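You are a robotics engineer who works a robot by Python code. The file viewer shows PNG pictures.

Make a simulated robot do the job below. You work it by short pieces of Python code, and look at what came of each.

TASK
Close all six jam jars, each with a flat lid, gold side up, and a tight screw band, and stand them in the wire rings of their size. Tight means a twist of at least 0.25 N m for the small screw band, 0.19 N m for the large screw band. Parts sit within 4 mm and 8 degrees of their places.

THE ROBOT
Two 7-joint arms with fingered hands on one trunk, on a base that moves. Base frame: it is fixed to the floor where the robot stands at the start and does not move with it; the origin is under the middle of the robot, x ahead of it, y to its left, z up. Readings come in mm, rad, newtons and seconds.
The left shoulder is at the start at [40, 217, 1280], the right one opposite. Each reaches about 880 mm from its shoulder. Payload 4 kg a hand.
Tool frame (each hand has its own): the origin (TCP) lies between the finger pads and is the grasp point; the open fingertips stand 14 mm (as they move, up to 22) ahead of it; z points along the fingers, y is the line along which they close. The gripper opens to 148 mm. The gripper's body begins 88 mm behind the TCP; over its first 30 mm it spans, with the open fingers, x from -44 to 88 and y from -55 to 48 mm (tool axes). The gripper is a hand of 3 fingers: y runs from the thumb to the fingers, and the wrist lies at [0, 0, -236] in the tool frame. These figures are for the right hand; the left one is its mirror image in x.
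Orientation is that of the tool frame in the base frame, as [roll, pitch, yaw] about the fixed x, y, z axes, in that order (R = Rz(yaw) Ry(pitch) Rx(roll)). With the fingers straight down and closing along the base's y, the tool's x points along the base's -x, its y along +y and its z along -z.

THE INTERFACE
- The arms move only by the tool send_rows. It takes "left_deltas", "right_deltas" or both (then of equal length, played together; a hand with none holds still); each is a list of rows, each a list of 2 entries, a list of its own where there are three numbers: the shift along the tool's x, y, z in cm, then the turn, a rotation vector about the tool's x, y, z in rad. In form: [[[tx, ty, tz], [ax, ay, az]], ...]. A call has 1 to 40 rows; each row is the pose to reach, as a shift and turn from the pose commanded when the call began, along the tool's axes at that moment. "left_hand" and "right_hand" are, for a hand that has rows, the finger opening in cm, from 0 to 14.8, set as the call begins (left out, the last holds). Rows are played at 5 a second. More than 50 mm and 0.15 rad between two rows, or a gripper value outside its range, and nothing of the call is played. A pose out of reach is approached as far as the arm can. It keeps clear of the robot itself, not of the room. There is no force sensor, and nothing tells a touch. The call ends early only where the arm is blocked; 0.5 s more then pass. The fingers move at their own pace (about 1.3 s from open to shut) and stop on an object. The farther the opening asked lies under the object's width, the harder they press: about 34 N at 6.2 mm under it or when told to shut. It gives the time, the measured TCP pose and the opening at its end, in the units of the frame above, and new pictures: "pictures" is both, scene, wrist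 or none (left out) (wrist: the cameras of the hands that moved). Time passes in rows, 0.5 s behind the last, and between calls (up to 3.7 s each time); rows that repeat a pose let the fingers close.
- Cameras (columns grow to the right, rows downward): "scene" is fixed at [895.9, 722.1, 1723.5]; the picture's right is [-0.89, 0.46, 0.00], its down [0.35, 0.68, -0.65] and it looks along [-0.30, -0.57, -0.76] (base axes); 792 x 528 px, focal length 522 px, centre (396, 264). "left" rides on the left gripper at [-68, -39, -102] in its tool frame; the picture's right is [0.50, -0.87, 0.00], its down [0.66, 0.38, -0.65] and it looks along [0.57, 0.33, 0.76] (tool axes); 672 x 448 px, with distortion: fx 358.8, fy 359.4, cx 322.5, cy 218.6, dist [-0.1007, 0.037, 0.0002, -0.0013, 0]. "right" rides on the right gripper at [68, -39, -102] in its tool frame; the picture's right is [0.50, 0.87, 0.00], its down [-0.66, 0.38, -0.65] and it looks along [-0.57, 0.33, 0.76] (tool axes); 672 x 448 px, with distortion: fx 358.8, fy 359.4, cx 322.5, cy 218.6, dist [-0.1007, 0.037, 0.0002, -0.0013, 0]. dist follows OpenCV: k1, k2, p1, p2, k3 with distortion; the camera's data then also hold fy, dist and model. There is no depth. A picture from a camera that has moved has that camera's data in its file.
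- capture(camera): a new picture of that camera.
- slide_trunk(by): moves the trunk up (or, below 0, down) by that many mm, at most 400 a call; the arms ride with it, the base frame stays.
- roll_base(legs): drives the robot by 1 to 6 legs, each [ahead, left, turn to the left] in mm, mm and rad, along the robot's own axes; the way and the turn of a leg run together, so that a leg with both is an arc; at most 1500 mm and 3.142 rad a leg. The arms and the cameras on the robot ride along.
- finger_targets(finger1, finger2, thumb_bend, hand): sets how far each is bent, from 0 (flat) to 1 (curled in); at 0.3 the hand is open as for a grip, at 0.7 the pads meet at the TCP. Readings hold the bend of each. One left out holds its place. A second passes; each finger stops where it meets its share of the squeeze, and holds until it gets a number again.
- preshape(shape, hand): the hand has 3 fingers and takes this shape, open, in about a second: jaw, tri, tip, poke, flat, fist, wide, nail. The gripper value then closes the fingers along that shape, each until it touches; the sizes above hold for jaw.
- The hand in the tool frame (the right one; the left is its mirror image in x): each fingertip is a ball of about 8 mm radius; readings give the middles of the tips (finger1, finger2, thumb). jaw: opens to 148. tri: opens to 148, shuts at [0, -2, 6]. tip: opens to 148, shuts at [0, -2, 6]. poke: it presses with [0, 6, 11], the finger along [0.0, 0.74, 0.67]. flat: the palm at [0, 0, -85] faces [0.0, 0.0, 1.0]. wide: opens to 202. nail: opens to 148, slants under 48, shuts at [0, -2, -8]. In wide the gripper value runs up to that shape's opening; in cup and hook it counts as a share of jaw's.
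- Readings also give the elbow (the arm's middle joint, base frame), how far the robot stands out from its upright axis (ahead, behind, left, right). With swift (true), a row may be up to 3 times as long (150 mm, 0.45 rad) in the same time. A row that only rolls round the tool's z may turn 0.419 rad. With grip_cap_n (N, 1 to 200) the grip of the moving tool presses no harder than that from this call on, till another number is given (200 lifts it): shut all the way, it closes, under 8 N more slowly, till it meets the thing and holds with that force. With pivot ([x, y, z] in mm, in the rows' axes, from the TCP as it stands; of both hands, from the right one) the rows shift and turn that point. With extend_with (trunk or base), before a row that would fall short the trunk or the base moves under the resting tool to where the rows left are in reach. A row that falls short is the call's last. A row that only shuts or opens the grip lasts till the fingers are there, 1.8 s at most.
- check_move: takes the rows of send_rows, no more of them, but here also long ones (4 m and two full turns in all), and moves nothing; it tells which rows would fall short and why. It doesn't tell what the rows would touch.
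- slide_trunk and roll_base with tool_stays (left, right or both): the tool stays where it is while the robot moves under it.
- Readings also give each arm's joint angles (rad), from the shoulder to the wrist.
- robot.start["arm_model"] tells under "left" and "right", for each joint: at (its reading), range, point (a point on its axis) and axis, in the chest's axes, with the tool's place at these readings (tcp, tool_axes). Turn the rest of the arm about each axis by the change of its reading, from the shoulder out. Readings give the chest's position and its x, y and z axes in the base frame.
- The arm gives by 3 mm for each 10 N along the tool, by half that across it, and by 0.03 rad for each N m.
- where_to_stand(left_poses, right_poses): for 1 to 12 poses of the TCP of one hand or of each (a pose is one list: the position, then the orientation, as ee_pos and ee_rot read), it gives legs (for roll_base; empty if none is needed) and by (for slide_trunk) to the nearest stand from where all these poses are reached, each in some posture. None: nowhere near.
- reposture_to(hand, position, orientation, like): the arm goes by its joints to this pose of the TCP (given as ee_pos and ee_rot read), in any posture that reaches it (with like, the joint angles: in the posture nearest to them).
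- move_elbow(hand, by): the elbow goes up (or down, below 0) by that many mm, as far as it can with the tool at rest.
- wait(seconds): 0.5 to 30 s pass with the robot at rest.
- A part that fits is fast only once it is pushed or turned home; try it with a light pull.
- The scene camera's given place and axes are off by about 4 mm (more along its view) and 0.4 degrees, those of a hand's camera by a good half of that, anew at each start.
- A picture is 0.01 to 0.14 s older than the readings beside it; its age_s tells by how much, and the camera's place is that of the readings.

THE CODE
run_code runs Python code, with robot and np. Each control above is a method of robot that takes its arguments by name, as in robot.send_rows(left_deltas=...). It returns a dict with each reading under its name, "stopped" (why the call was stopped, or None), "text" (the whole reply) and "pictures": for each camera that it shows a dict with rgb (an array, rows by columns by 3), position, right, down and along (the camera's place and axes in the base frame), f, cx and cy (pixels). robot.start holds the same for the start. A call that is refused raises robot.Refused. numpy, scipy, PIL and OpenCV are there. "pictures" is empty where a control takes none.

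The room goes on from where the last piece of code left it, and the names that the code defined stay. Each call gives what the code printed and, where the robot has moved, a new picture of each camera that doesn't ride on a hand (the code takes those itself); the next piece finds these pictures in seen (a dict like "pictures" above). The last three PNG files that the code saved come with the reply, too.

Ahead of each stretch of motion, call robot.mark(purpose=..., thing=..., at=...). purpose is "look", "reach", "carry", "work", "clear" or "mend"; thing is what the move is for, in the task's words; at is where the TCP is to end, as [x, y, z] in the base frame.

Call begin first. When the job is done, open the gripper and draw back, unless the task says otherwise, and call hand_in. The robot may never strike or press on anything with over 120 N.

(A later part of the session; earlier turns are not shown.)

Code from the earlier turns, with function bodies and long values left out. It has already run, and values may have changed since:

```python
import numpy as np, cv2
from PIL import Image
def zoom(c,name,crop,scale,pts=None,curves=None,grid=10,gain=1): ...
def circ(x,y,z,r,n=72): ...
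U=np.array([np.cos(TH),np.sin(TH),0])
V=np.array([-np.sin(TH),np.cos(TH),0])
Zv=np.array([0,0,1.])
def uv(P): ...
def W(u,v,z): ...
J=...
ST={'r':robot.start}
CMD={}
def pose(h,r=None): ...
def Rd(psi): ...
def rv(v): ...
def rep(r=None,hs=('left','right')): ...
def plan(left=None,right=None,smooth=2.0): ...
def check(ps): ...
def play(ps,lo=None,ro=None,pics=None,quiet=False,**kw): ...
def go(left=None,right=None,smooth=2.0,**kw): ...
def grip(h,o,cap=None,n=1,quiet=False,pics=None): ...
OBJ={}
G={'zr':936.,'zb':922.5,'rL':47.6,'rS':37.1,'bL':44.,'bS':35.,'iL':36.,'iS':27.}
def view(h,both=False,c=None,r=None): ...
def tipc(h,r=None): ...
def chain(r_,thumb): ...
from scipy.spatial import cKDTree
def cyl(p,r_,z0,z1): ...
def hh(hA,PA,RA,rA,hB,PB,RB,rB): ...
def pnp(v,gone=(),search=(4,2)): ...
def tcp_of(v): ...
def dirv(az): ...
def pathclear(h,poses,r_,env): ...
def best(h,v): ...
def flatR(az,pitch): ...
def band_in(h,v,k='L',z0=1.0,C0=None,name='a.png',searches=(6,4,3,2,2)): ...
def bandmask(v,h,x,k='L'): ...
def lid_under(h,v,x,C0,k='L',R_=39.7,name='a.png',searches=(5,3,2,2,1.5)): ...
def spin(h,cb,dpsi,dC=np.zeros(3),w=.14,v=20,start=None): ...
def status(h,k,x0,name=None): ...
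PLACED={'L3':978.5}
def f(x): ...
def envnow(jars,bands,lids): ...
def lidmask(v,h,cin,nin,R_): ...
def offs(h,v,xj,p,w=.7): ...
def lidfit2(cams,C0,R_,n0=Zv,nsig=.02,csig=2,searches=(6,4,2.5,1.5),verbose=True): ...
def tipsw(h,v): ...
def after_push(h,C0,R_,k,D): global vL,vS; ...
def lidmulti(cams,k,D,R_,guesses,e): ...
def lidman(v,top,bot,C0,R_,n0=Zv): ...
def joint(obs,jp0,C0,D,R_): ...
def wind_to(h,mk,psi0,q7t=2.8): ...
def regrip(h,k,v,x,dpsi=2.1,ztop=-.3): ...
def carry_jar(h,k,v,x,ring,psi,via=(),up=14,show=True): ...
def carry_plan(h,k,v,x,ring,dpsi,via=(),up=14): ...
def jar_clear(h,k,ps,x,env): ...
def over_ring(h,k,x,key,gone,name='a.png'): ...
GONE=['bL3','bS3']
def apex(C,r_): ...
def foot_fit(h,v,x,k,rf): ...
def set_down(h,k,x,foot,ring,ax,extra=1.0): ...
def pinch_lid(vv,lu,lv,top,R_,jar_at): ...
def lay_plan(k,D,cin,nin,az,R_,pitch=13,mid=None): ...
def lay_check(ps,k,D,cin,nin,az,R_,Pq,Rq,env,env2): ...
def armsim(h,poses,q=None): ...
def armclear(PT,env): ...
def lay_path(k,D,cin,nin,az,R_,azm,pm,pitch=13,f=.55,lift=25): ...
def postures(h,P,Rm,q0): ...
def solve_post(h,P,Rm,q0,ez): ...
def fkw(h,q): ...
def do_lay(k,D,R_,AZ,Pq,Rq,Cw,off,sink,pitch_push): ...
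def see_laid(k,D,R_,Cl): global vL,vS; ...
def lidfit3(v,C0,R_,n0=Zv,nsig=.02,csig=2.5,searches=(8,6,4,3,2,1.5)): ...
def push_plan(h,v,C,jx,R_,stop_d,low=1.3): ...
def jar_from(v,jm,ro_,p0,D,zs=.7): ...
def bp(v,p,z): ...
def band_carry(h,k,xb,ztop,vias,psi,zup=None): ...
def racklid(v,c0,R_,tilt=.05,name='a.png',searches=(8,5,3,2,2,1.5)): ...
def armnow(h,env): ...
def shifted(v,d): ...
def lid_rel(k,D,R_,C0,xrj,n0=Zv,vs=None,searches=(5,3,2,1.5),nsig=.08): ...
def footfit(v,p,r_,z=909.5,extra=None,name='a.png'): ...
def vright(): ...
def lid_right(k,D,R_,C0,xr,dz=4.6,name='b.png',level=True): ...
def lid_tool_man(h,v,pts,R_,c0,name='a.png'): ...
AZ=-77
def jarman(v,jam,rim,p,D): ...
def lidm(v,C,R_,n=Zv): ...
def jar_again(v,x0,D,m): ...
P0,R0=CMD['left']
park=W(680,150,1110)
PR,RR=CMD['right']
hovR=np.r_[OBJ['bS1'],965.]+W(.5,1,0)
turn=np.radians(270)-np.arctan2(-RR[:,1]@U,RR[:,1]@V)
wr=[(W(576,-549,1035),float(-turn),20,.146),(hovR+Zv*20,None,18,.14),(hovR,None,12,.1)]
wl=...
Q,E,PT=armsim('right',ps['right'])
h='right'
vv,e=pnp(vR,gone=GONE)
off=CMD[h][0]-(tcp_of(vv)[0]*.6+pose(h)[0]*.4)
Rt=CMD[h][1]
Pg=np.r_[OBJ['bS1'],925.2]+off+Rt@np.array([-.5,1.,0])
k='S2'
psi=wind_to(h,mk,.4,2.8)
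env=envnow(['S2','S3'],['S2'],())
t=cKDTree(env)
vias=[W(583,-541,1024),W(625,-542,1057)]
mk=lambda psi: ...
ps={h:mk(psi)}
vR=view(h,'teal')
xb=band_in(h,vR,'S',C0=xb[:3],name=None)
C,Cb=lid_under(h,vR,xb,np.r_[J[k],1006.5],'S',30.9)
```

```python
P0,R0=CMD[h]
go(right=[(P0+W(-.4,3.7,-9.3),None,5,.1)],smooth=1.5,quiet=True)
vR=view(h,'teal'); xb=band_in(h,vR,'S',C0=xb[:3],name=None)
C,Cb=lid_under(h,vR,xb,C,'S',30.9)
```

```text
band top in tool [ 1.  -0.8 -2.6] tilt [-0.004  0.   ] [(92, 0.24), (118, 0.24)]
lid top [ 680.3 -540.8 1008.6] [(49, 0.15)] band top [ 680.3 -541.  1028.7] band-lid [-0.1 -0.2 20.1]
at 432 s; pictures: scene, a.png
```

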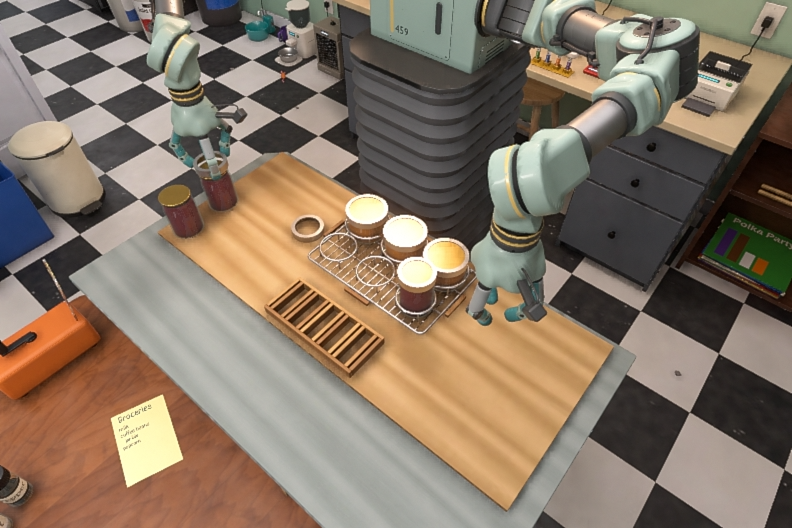

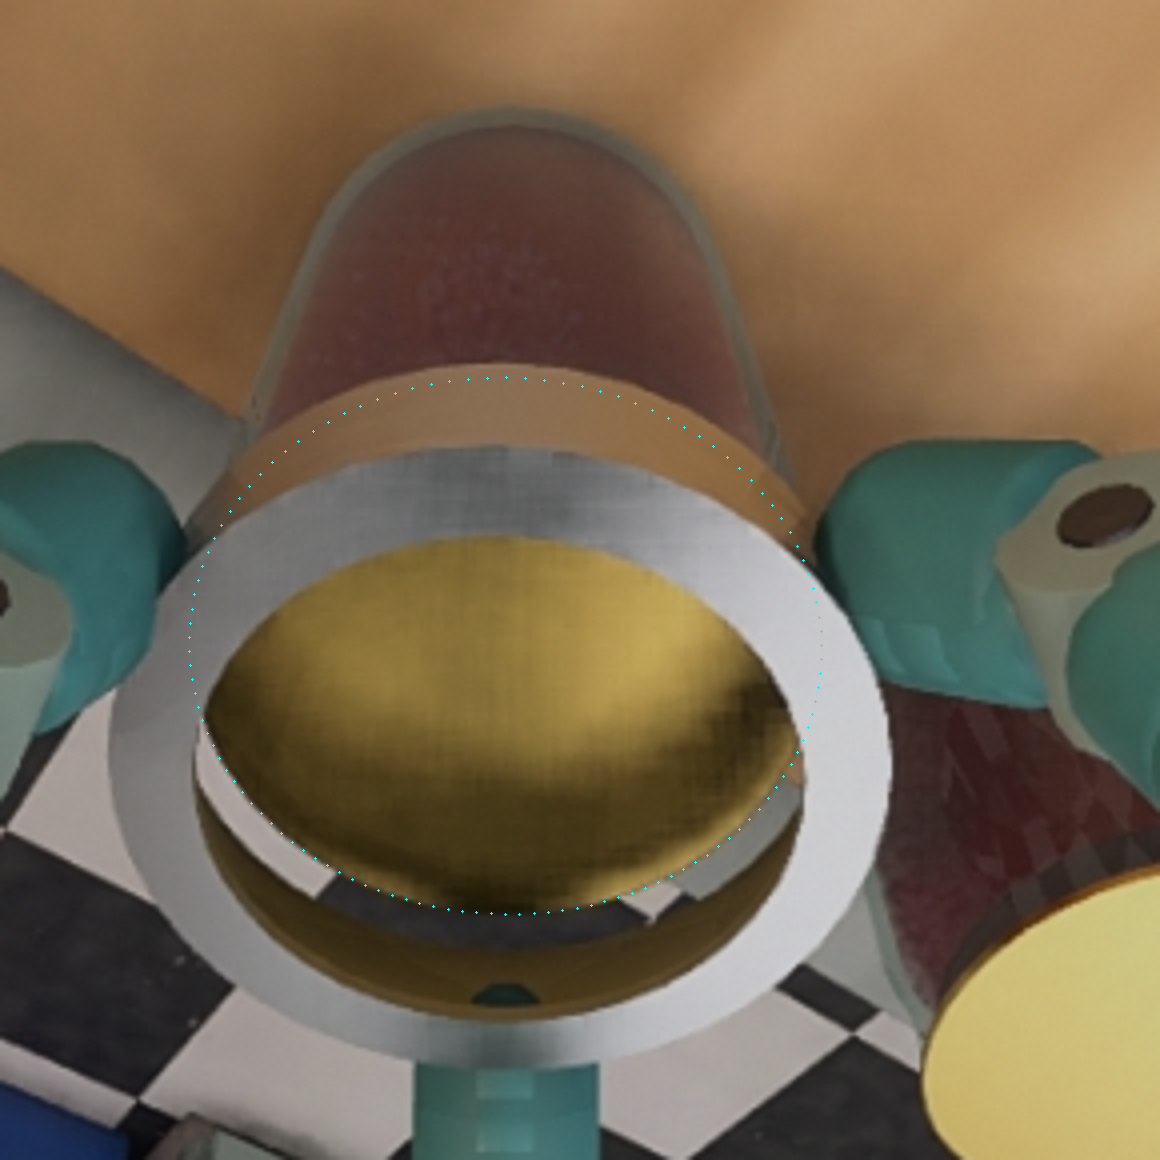

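```python
P0,R0=CMD[h]
go(right=[(P0+W(0,.4,-5),None,4,.1),(P0+W(0,.8,-14.8),None,4,.1)],smooth=1.0,quiet=True)
vR,xb=status(h,'S',xb,name='a.png')
```

```text
band top in tool [ 1.  -0.9 -3. ] tilt [0.001 0.002] [(90, 0.39), (120, 0.19)]
band top cam [ 681.4 -540.1 1015.9] read [ 680.7 -540.6 1015.4] cmd [ 681.7 -538.  1014.6] lag z,yaw (0.8, -0.0038) cam yaw lag -0.0049 q7 -2.751 (array([-0.7,  0.3]), 39.2, 5.0)
at 433 s; pictures: scene, a.png
```

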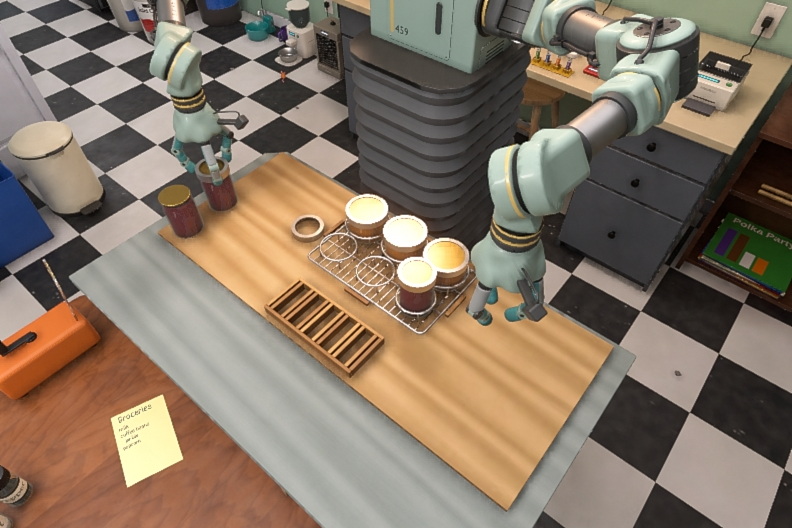

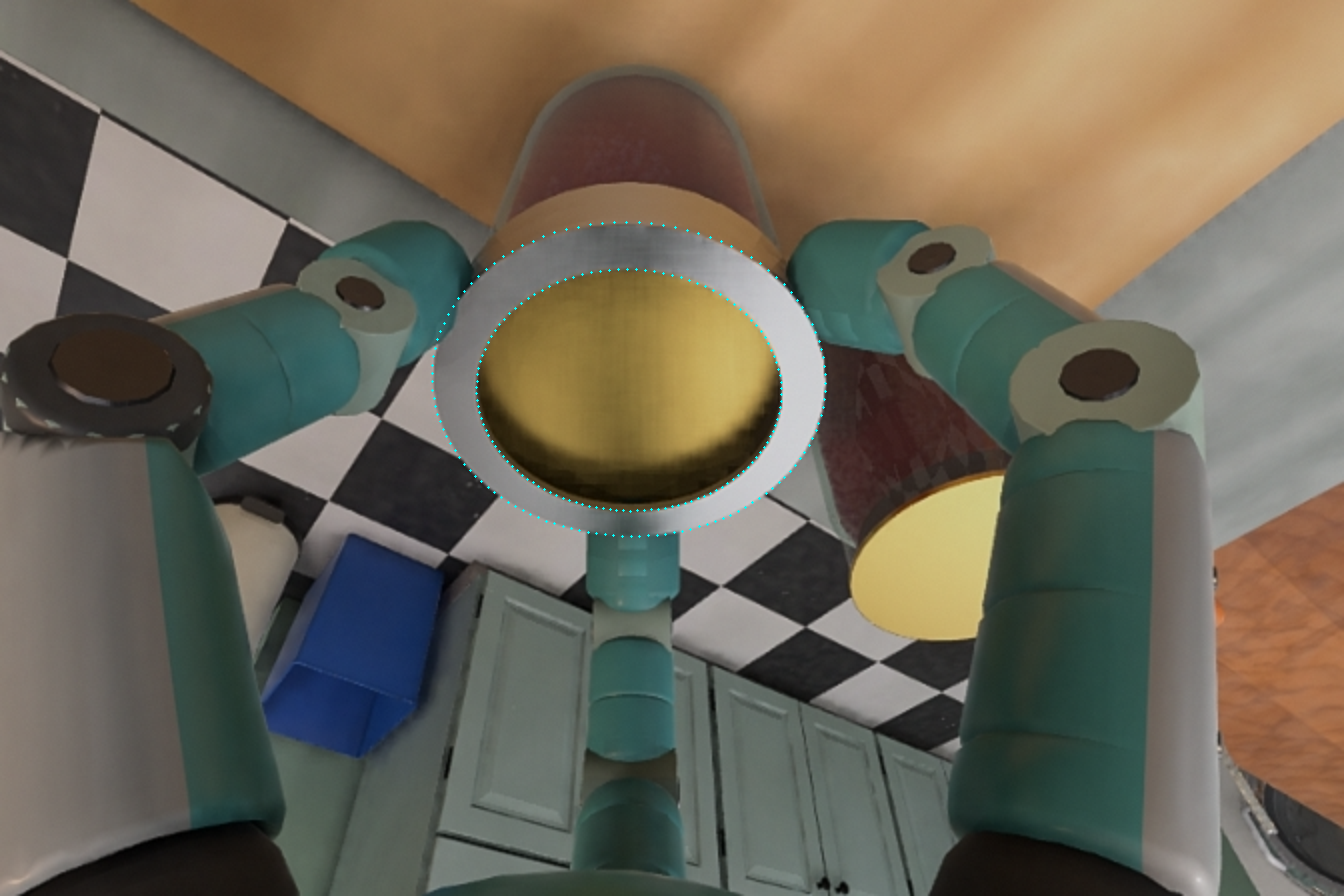

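```python
robot.mark(purpose='work',thing='small screw band',at=list(np.r_[J[k],1009]))
cb=np.array([.2,-.3,-1.5])
ps={h:spin(h,cb,-5.6,-Zv*4.5+W(-.3,-1,0),w=.146)}; check(ps); print(pathclear(h,ps[h],40,envnow(['S3'],['S2'],())))
play(ps,grip_cap_n=25,quiet=True)
vR,xb=status(h,'S',xb,name='a.png'); rep(hs=[h])
```

```text
40 rows; every row is in reach
right fingertips at the last pose, as now bent (base frame): [[815.0, -201.0, 1002.0], [879.0, -225.0, 1002.0], [826.0, -268.0, 1002.0]]
(8.6, 37, 29, [749.0, -539.0, 1009.0])
band top in tool [ 1.4 -0.9 -3.3] tilt [-0.003 -0.001] [(92, 0.31), (120, 0.16)]
band top cam [ 680.8 -540.4 1010. ] read [ 680.  -541.1 1010.6] cmd [ 680.8 -539.4 1010.4] lag z,yaw (0.2, -0.004) cam yaw lag -0.0030 q7 2.538 (array([ 0.2, -0.3]), 38.6, 5.0)
t 441.6 stopped None chest z 1282.5
  right uvz [ 681.6 -541.4 1007.3] z-axis [-0.002 -0.003 -1.   ] psi -0.775 open 63.9  err(uvz) [-0.9 -1.7  0.2] rot(tool) [ 0.0036 -0.001   0.004 ]
     q [1.309, 0.641, -1.272, 1.611, -2.512, 2.126, 2.538] elbow [ 490.5 -744.2 1215.6] tips [[33.9, 18.7, 5.1], [-32.9, 19.6, 4.9], [0.0, -38.9, 5.0]]
at 442 s; pictures: scene, a.png
```

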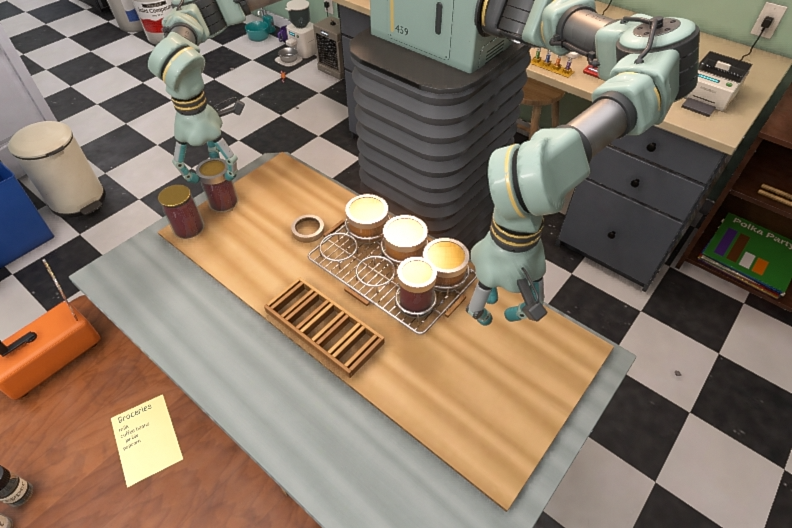

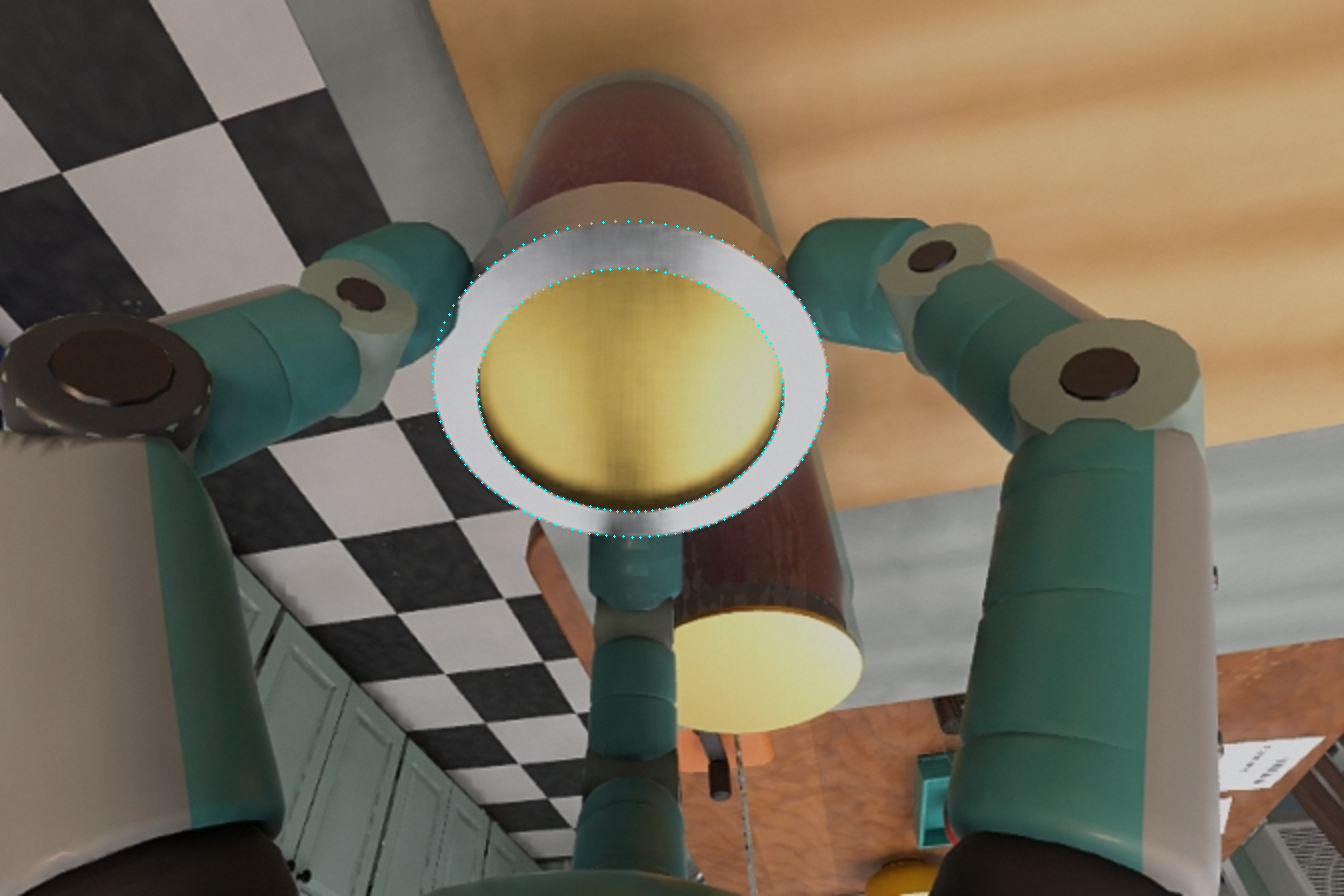

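```python
e3=np.concatenate([cyl(J['S3'],31.3,909,1006.7)]+[circ(*J['S3'],1006.7,r_,60) for r_ in (15,25,30.9)])
for z in (1007,1010,1013):
    print(z,[min(pathclear(h,[(W(681.2,-541.5,z),Rd(p))],r_,e3)[0] for p in np.arange(0,6.3,.05)) for r_ in (39,44,46,48,51)])
print(chain(39,0),chain(47,0),chain(47,1))
```

```text
1007 [12.5, 9.9, 8.9, 7.7, 5.7]
1010 [14.4, 11.7, 10.4, 9.2, 7.2]
1013 [16.2, 13.3, 12.1, 10.8, 8.6]
[(38, -85), (np.float64(60.625), np.float64(-42.875)), (np.float64(53.15625), np.float64(-14.1875)), (39, 6)] [(38, -85), (np.float64(63.266666666666666), np.float64(-44.333333333333336)), (np.float64(58.63333333333333), np.float64(-15.3)), (47, 6)] [(38, -85), (np.float64(65.0), np.float64(-46.0)), (np.float64(52.1), np.float64(-17.833333333333332)), (47, 6)]
at 442 s; pictures: none, as the robot has not moved
```

```python
def regrip2(h,k,v,x,dpsi,ztop,op,cb=None):
    o=2*G['b'+k]; P_,R_=best(h,v); cb=x[:3].copy() if cb is None else cb; Cband=P_+R_@cb; P0,R0_=CMD[h]; lagz=P_[2]-P0[2]
    if lagz>2.5: play({h:[(P0+Zv*(lagz+.5)*t,R0_) for t in (.55,1)]},quiet=True)
    P0,R0_=CMD[h]; c0=np.array([cb[0],cb[1],ztop]); dC=Cband-(P0+R0_@c0); dC[:2]*=.4; dC[2]-=1
    play({h:[CMD[h]]+spin(h,c0,dpsi,dC,w=.146)},quiet=True,ro=op)
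    grip(h,o-11,34,n=2,quiet=True); tc=tipc(h)[0]
    return status(h,k,np.r_[tc+[1,-.6],-2.])
vR,xb=regrip2(h,'S',vR,xb,2.6,-.3,80,cb=np.array([.3,-.3,-1.8]))
cb=xb[:3]+np.array([-1,.6,1.5])
p0=spin(h,cb,-.55,-Zv*2.5,w=.14); p1=spin(h,cb,-.35,-Zv*7.5,w=.09,start=p0[-1]); p2=spin(h,cb,-1.1,-Zv*1.2,w=.11,start=p1[-1])
play({h:p0+p1+p2},quiet=True)
vR,xb=status(h,'S',xb,name='a.png')
```

```text
band top in tool [ 1.4 -0.5 -4.3] tilt [ 0.009 -0.007] [(95, 0.25), (120, 0.27)]
band top cam [ 682.5 -542.3 1010.8] read [ 682.  -542.5 1010.4] cmd [ 682.3 -541.3 1011.8] lag z,yaw (-1.4, 0.0012) cam yaw lag 0.0018 q7 0.161 (array([ 0.4, -0. ]), 38.4, 5.4)
band top in tool [ 2.5 -1.1 -5.6] tilt [0.    0.003] [(93, 0.22), (120, 0.21)]
band top cam [ 679.2 -542.2 1009.4] read [ 679.6 -542.8 1010.2] cmd [ 679.2 -541.3 1001.9] lag z,yaw (8.3, 0.0122) cam yaw lag 0.0099 q7 1.995 (array([1.6, 0.3]), 38.7, 4.8)
at 453 s; pictures: scene, a.png
```

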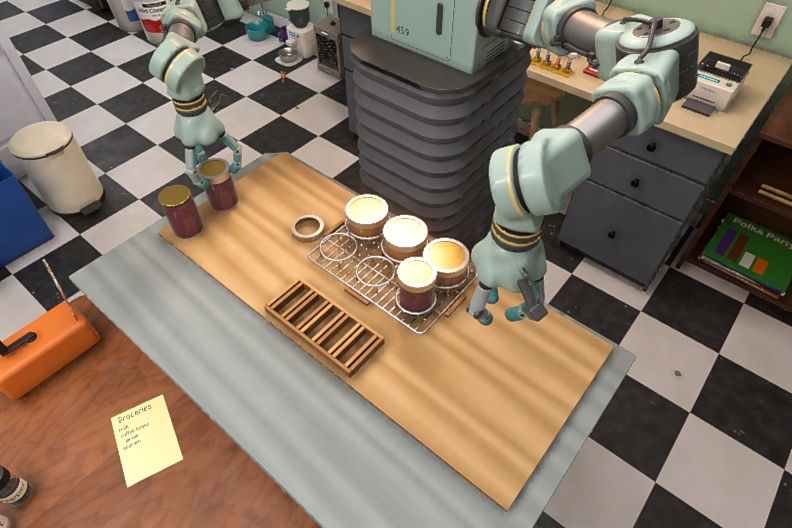

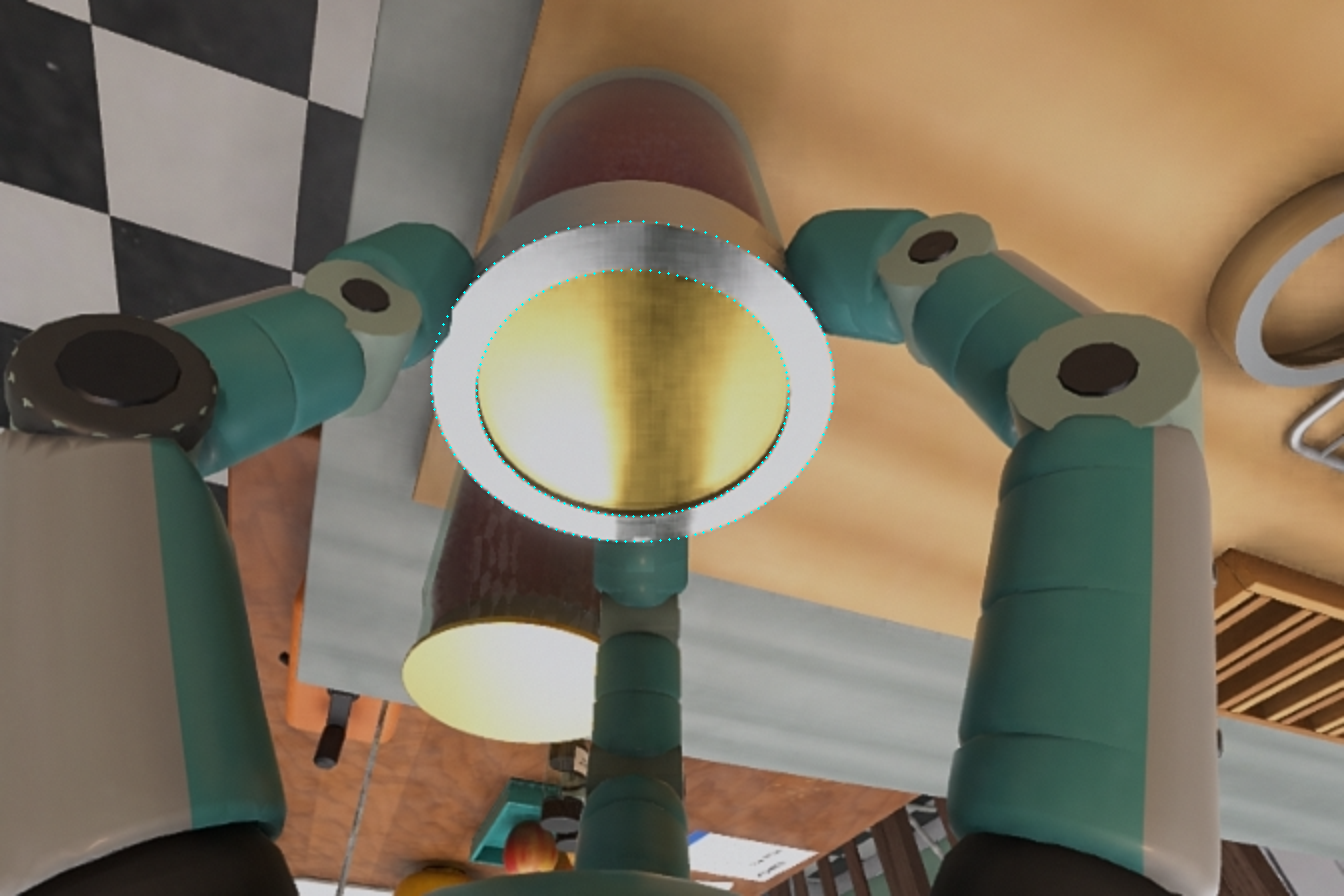

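```python
cb=xb[:3]+np.array([-1,.6,1.5])
play({h:spin(h,cb,-.5,-Zv*2.2,w=.085)},quiet=True)
vR,xb=status(h,'S',xb,name='a.png'); rep(hs=[h])
```

```text
band top in tool [ 2.3 -0.9 -5.9] tilt [0.003 0.006] [(94, 0.19), (113, 0.2)]
band top cam [ 680.4 -540.3 1009.7] read [ 680.9 -541.3 1010.6] cmd [ 679.4 -540.7 1000. ] lag z,yaw (10.6, 0.012) cam yaw lag 0.0146 q7 2.436 (array([1.6, 0.3]), 38.7, 4.8)
t 454.7 stopped None chest z 1282.3
  right uvz [ 683.3 -542.1 1004.7] z-axis [ 0.007  0.001 -1.   ] psi -0.659 open 62.5  err(uvz) [ 1.6 -0.6 10.6] rot(tool) [-0.0056 -0.005  -0.012 ]
     q [1.312, 0.648, -1.288, 1.607, -2.489, 2.087, 2.436] elbow [ 486.5 -746.1 1211.3] tips [[35.9, 18.3, 4.7], [-31.2, 20.8, 4.4], [0.1, -38.4, 5.2]]
at 455 s; pictures: scene, a.png
```

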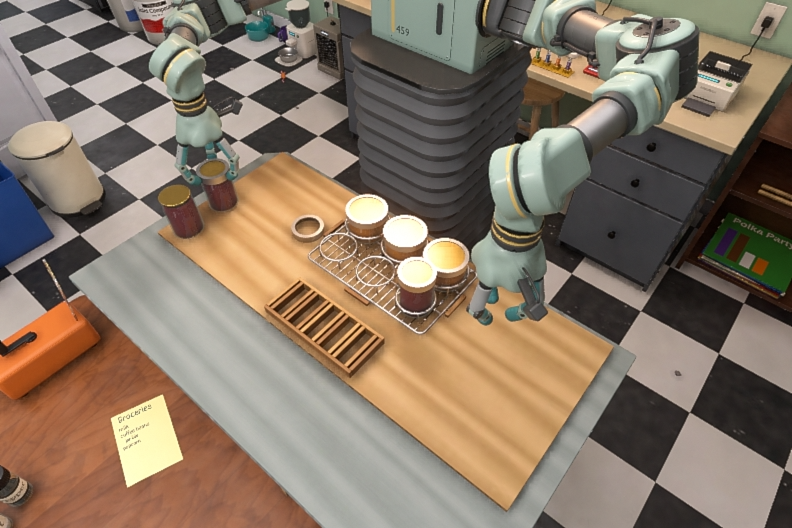

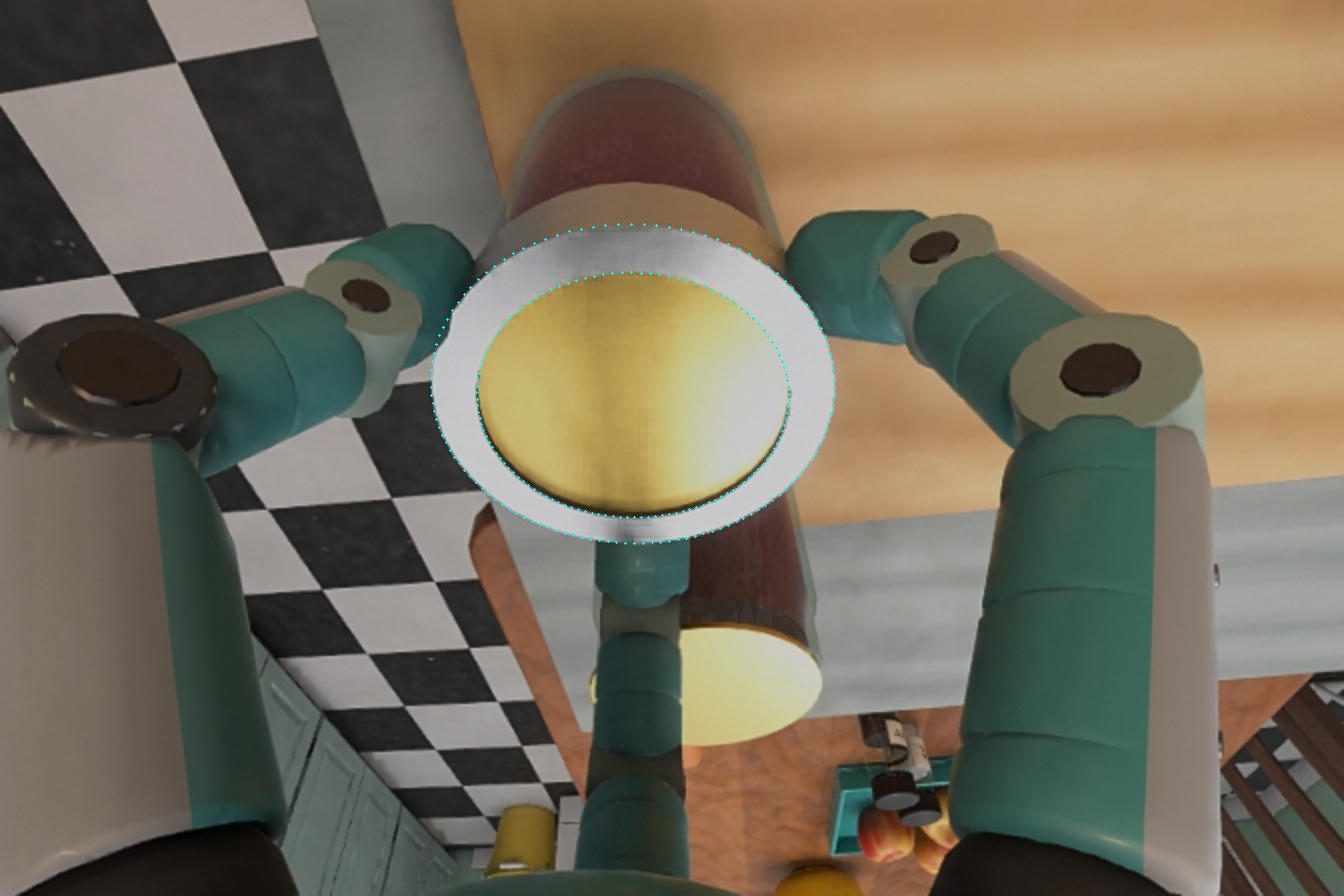

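```python
R0=CMD[h][1]; psi0=np.arctan2(-R0[:,1]@U,R0[:,1]@V); print(psi0)
env=envnow(['S3'],['S2'],())
xt=xb.copy(); xt[:3]+=np.array([-1,.6,1.5])
Pl=np.r_[OBJ['rS2'],1009]
for pd in (-15,0,15): print(pd,[pathclear(h,[(Pl,Rd(np.radians(pd)))],r_,env) for r_ in (40,51)])
ps=carry_plan(h,'S',vR,xb,OBJ['rS2'],-psi0,via=[W(672,-420,0),W(655,-250,0)],up=10); check(ps)
print(jar_clear(h,'S',ps,xb,env)); print(pathclear(h,ps[h],40,env))
print(min(hh('left',*CMD['left'],25,'right',*b,50)[0] for b in ps[h]))
Q,E,PT=armsim(h,ps[h]); print(Q[-1].round(2),Q[:,6].max(),E.max(),armclear(PT,env),uv(PT[-1][0]))
```

```text
-0.6705817708443408
-15 [(27.2, 0, 17, [581.0, -111.0, 978.0]), (25.1, 0, 17, [579.0, -107.0, 978.0])]
0 [(21.5, 0, 17, [582.0, -115.0, 978.0]), (18.6, 0, 17, [581.0, -111.0, 978.0])]
15 [(18.7, 0, 17, [584.0, -120.0, 978.0]), (16.8, 0, 17, [582.0, -115.0, 978.0])]
26 rows; every row is in reach
right fingertips at the last pose, as now bent (base frame): [[596.0, 130.0, 1039.0], [656.0, 158.0, 1039.0], [650.0, 93.0, 1039.0]]
[39. 39. 38. 38. 38. 37. 39. 46. 56. 70. 58. 43. 36. 35. 35. 30. 22. 22.
 22. 21. 20. 20. 18. 15. 13. 13.]
(6.1, 0, 28, [751.0, -546.0, 1009.0])
170.5
[ 1.49 -0.4  -1.42  0.83 -2.43  2.03  2.1 ] 2.4380571765076584 0.001978376576422613 184.1 [ 508.9 -378.1 1261.5]
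at 455 s; pictures: scene
```

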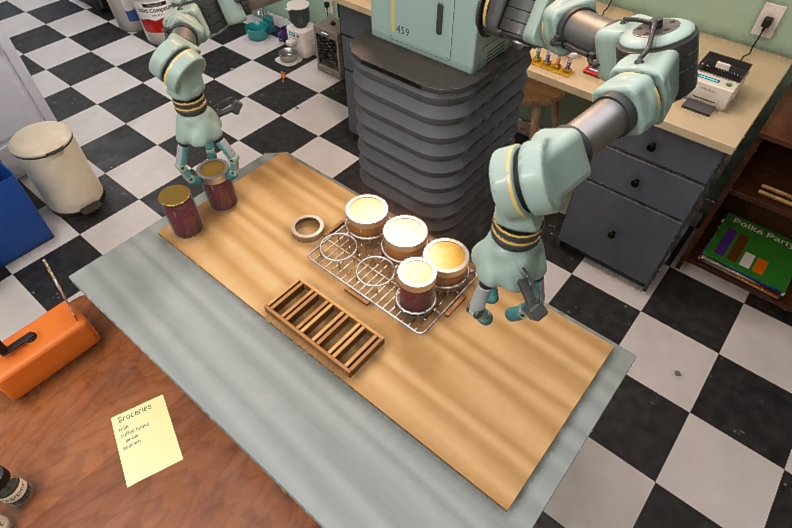

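```python
robot.mark(purpose='carry',thing='closed small jar',at=list(np.r_[OBJ['rS2'],1009]))
play(ps)
vR,xb,foot=over_ring(h,'S',xb,'rS2',GONE)
vL=view('left','teal'); Image.fromarray(vL['rgb']).resize((1344,896),Image.BICUBIC).save('b.png')
```

```text
t 460.9 stopped None chest z 1280.1
  right uvz [ 635.8 -130.1 1044.4] z-axis [-0.002 -0.001 -1.   ] psi -0.002 open 62.4  err(uvz) [ 0.9 -0.9  0.5] rot(tool) [0.0006 0.002  0.0024]
     q [1.506, -0.372, -1.438, 0.895, -2.395, 2.025, 2.154] elbow [ 517.1 -388.3 1265.9] tips [[35.9, 18.3, 4.7], [-30.7, 20.8, 4.9], [0.1, -38.4, 5.2]]
band top in tool [ 2.7 -0.6 -4.8] tilt [ 0.003 -0.005] [(91, 0.28), (120, 0.2)]
band top cam [ 632.6 -130.4 1048.4] read [ 633.1 -130.7 1049.2] cmd [ 632.2 -129.8 1048.7] lag z,yaw (0.5, -0.0024) cam yaw lag 0.0003 q7 2.154 (array([1.9, 0.1]), 38.6, 4.9)
pnp [ 0.3  0.3 -0.2 -0.3  0.9 -0.3] foot [ 632.8 -130.3  948.5] foot-ring [ 0.3 -0.2] axis [ 0.3 -0.3]
at 461 s; pictures: scene, a.png, b.png
```

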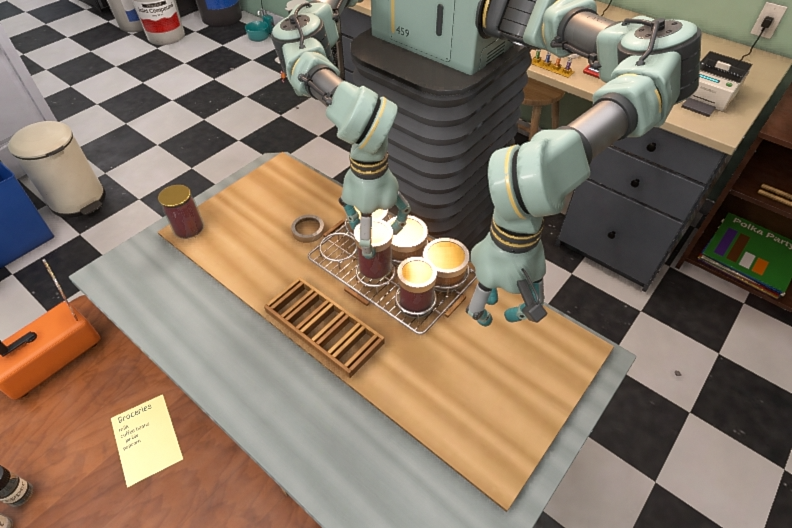

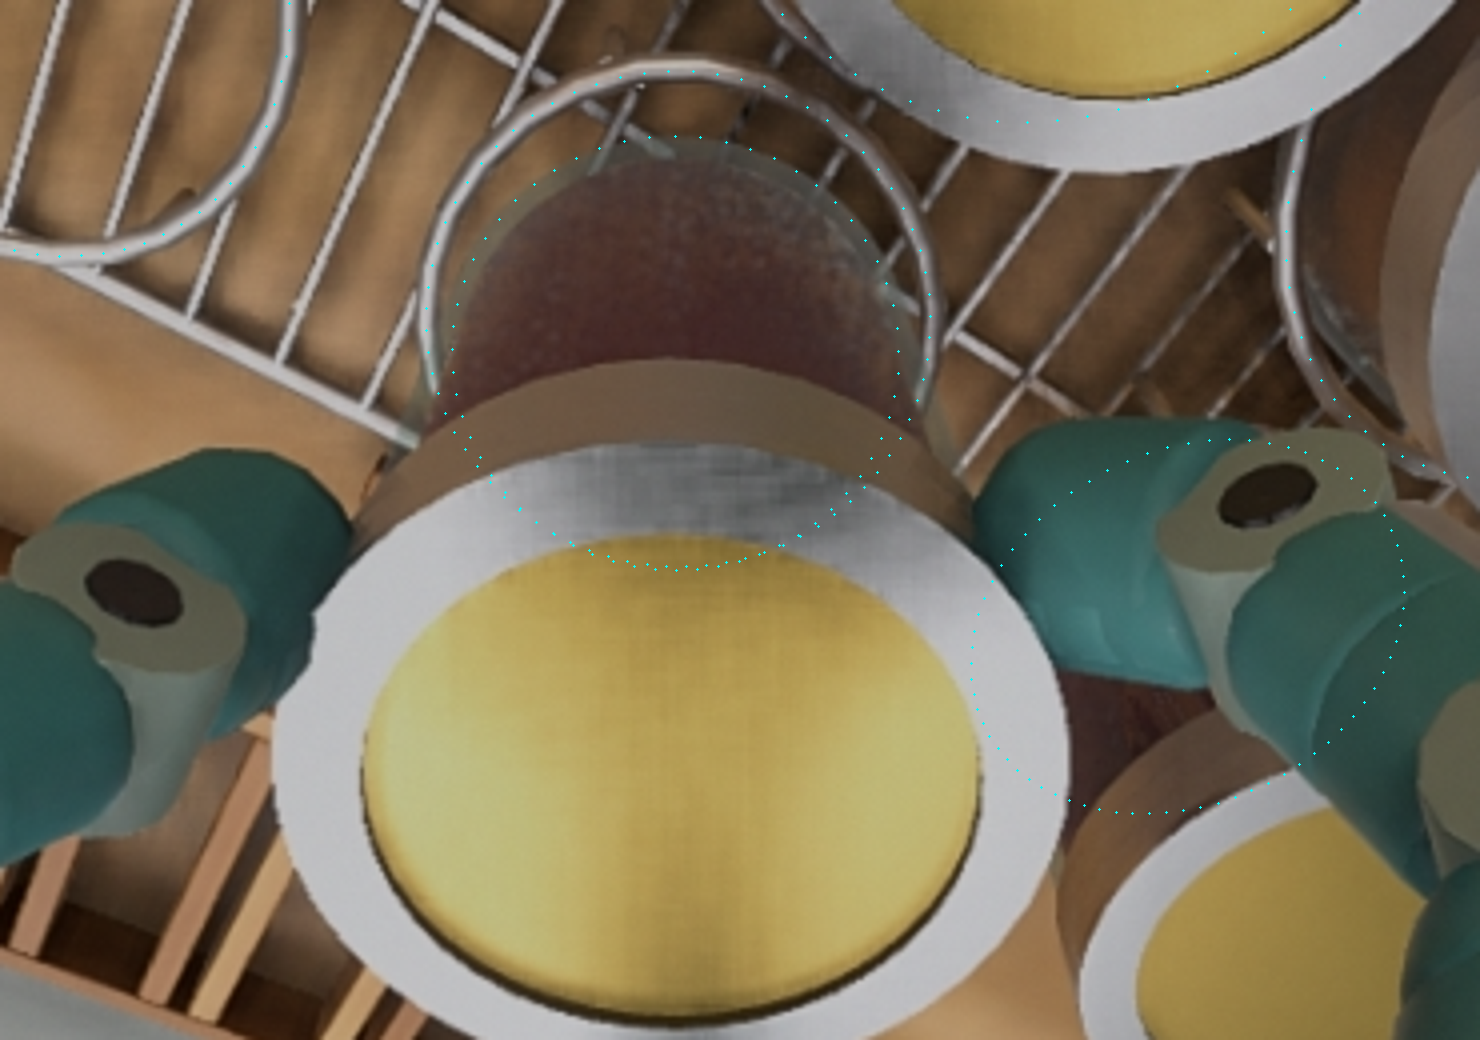

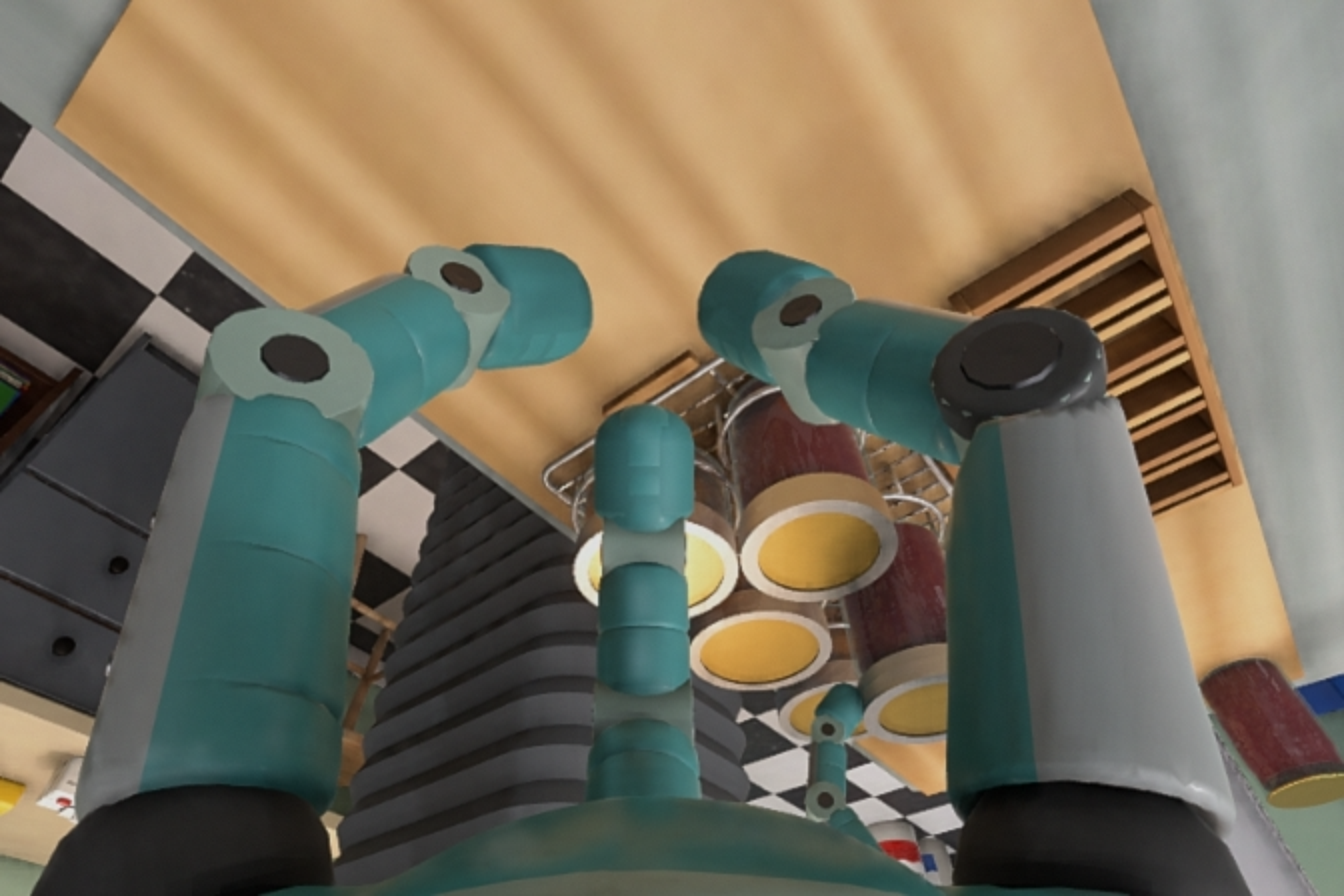

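```python
P_,R_=tcp_of(vR); ax=R_@rv([xb[3],xb[4],0])[:,2]
set_down(h,'S',xb,foot,OBJ['rS2']+W(-.3,-.2,0)[:2],ax)
vR,xb,foot=over_ring(h,'S',xb,'rS2',GONE)
```

```text
band top in tool [ 2.8 -0.6 -4.9] tilt [ 0.001 -0.004] [(90, 0.24), (120, 0.21)]
band top cam [ 630.7 -132.3 1014.4] read [ 631.  -133.6 1014.8] cmd [ 631.8 -130.2 1012.7] lag z,yaw (2.0, -0.0024) cam yaw lag -0.0004 q7 2.183 (array([ 2.3, -0.2]), 38.3, 5.1)
pnp [ 0.5  0.2 -0.2 -0.2  0.9  0.2] foot [ 630.8 -131.9  914.4] foot-ring [-1.7 -1.8] axis [ 0.3 -0.1]
at 463 s; pictures: scene, a.png
```

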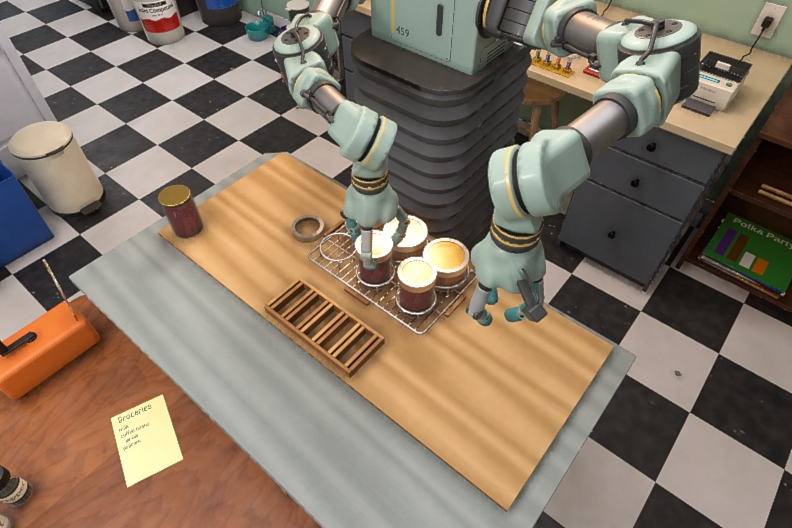

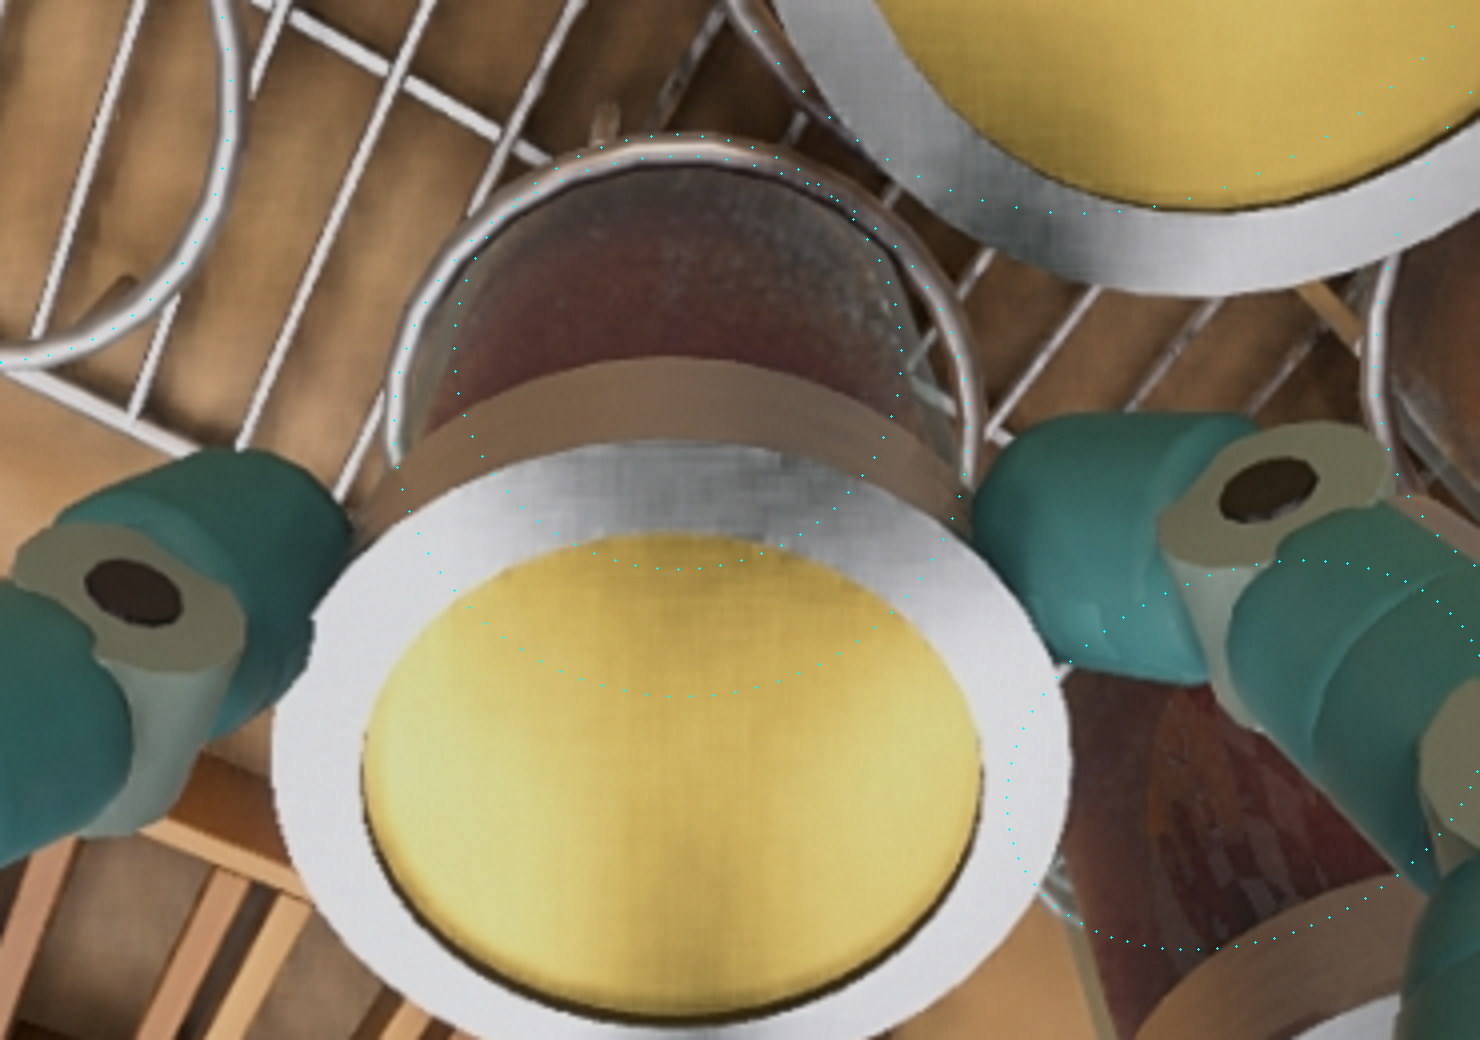

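```python
J['S2']=(foot+W(1,.6,0))[:2].copy(); PLACED['S2']=1014
P0,R0=CMD[h]; hovR=np.r_[OBJ['bS2'],968.]+W(.3,1.5,0)
robot.mark(purpose='clear',thing='closed small jar',at=list(P0+Zv*40))
play({h:[(P0+Zv*1.2+W(-.5,-1,0),R0)]},quiet=True); P1=CMD[h][0]
wr=[('hold',1.5),(P1+Zv*38,None,12,.1),(W(640,-240,1052),float(-1.2),20,.146),(hovR+Zv*48,float(-.894),20,.146),(hovR,Rd(np.radians(120)),14,.1)]
ps=plan(right=wr,smooth=2.0); check(ps); env=envnow(['S3'],['S2'],())
print(pathclear(h,ps[h][6:],51,env),pathclear(h,[(np.r_[OBJ['bS2'],937],ps[h][-1][1])],51,envnow(['S3'],[],())))
assert pathclear(h,ps[h][6:],51,env)[0]>12
play({h:ps[h][:6]},ro=86,quiet=True)
robot.mark(purpose='reach',thing='small screw band',at=list(np.r_[OBJ['bS2'],925.3]))
play({h:ps[h][6:]},grip_cap_n=20)
vR=view('right','teal'); vv,e=pnp(vR,gone=GONE); print(np.round(e,2))
Rt=CMD[h][1]; tp=[np.r_[OBJ['bS2'],925.3]+Rt@np.array(t) for t in ST['r']['right_fingertips']]
zoom(vv,'a.png',(0,0,672,448),2,grid=0,curves=[circ(*OBJ[q],G['zb'],G[r_+q[1]]) for q in ('bS2',) for r_ in 'bi']+[circ(*OBJ[q],G['zr'],G[q[:2]]) for q in ('rS1','rL1')]+[circ(t[0],t[1],914,9,30) for t in tp])
print(uv(tcp_of(vv)[0]),uv(pose(h)[0]),uv(CMD[h][0]))
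```

```text
25 rows; every row is in reach
right fingertips at the last pose, as now bent (base frame): [[720.0, -96.0, 963.0], [666.0, -60.0, 963.0], [726.0, -31.0, 963.0]]
(20.8, 1, 35, [665.0, -124.0, 1014.0]) (14.0, 0, 17, 'board')
t 471.1 stopped None chest z 1281.8
  right uvz [ 622.8 -331.4  966.9] z-axis [-0.005  0.004 -1.   ] psi 2.095 open 86.0  err(uvz) [-0.3 -2.  -1.1] rot(tool) [-0.0026 -0.006  -0.0002]
     q [1.51, 0.222, -1.731, 1.632, -2.147, 1.674, 0.394] elbow [ 548.4 -600.7 1254.8] tips [[43.8, 24.2, 6.2], [-43.9, 26.8, 6.1], [0.6, -51.0, 6.1]]
[ 0.8  -0.2   1.98 -0.74  0.58 -1.02]
[ 621.7 -330.6  966.2] [ 622.8 -331.4  966.9] [ 623.1 -329.4  968. ]
at 471 s; pictures: scene, a.png
```

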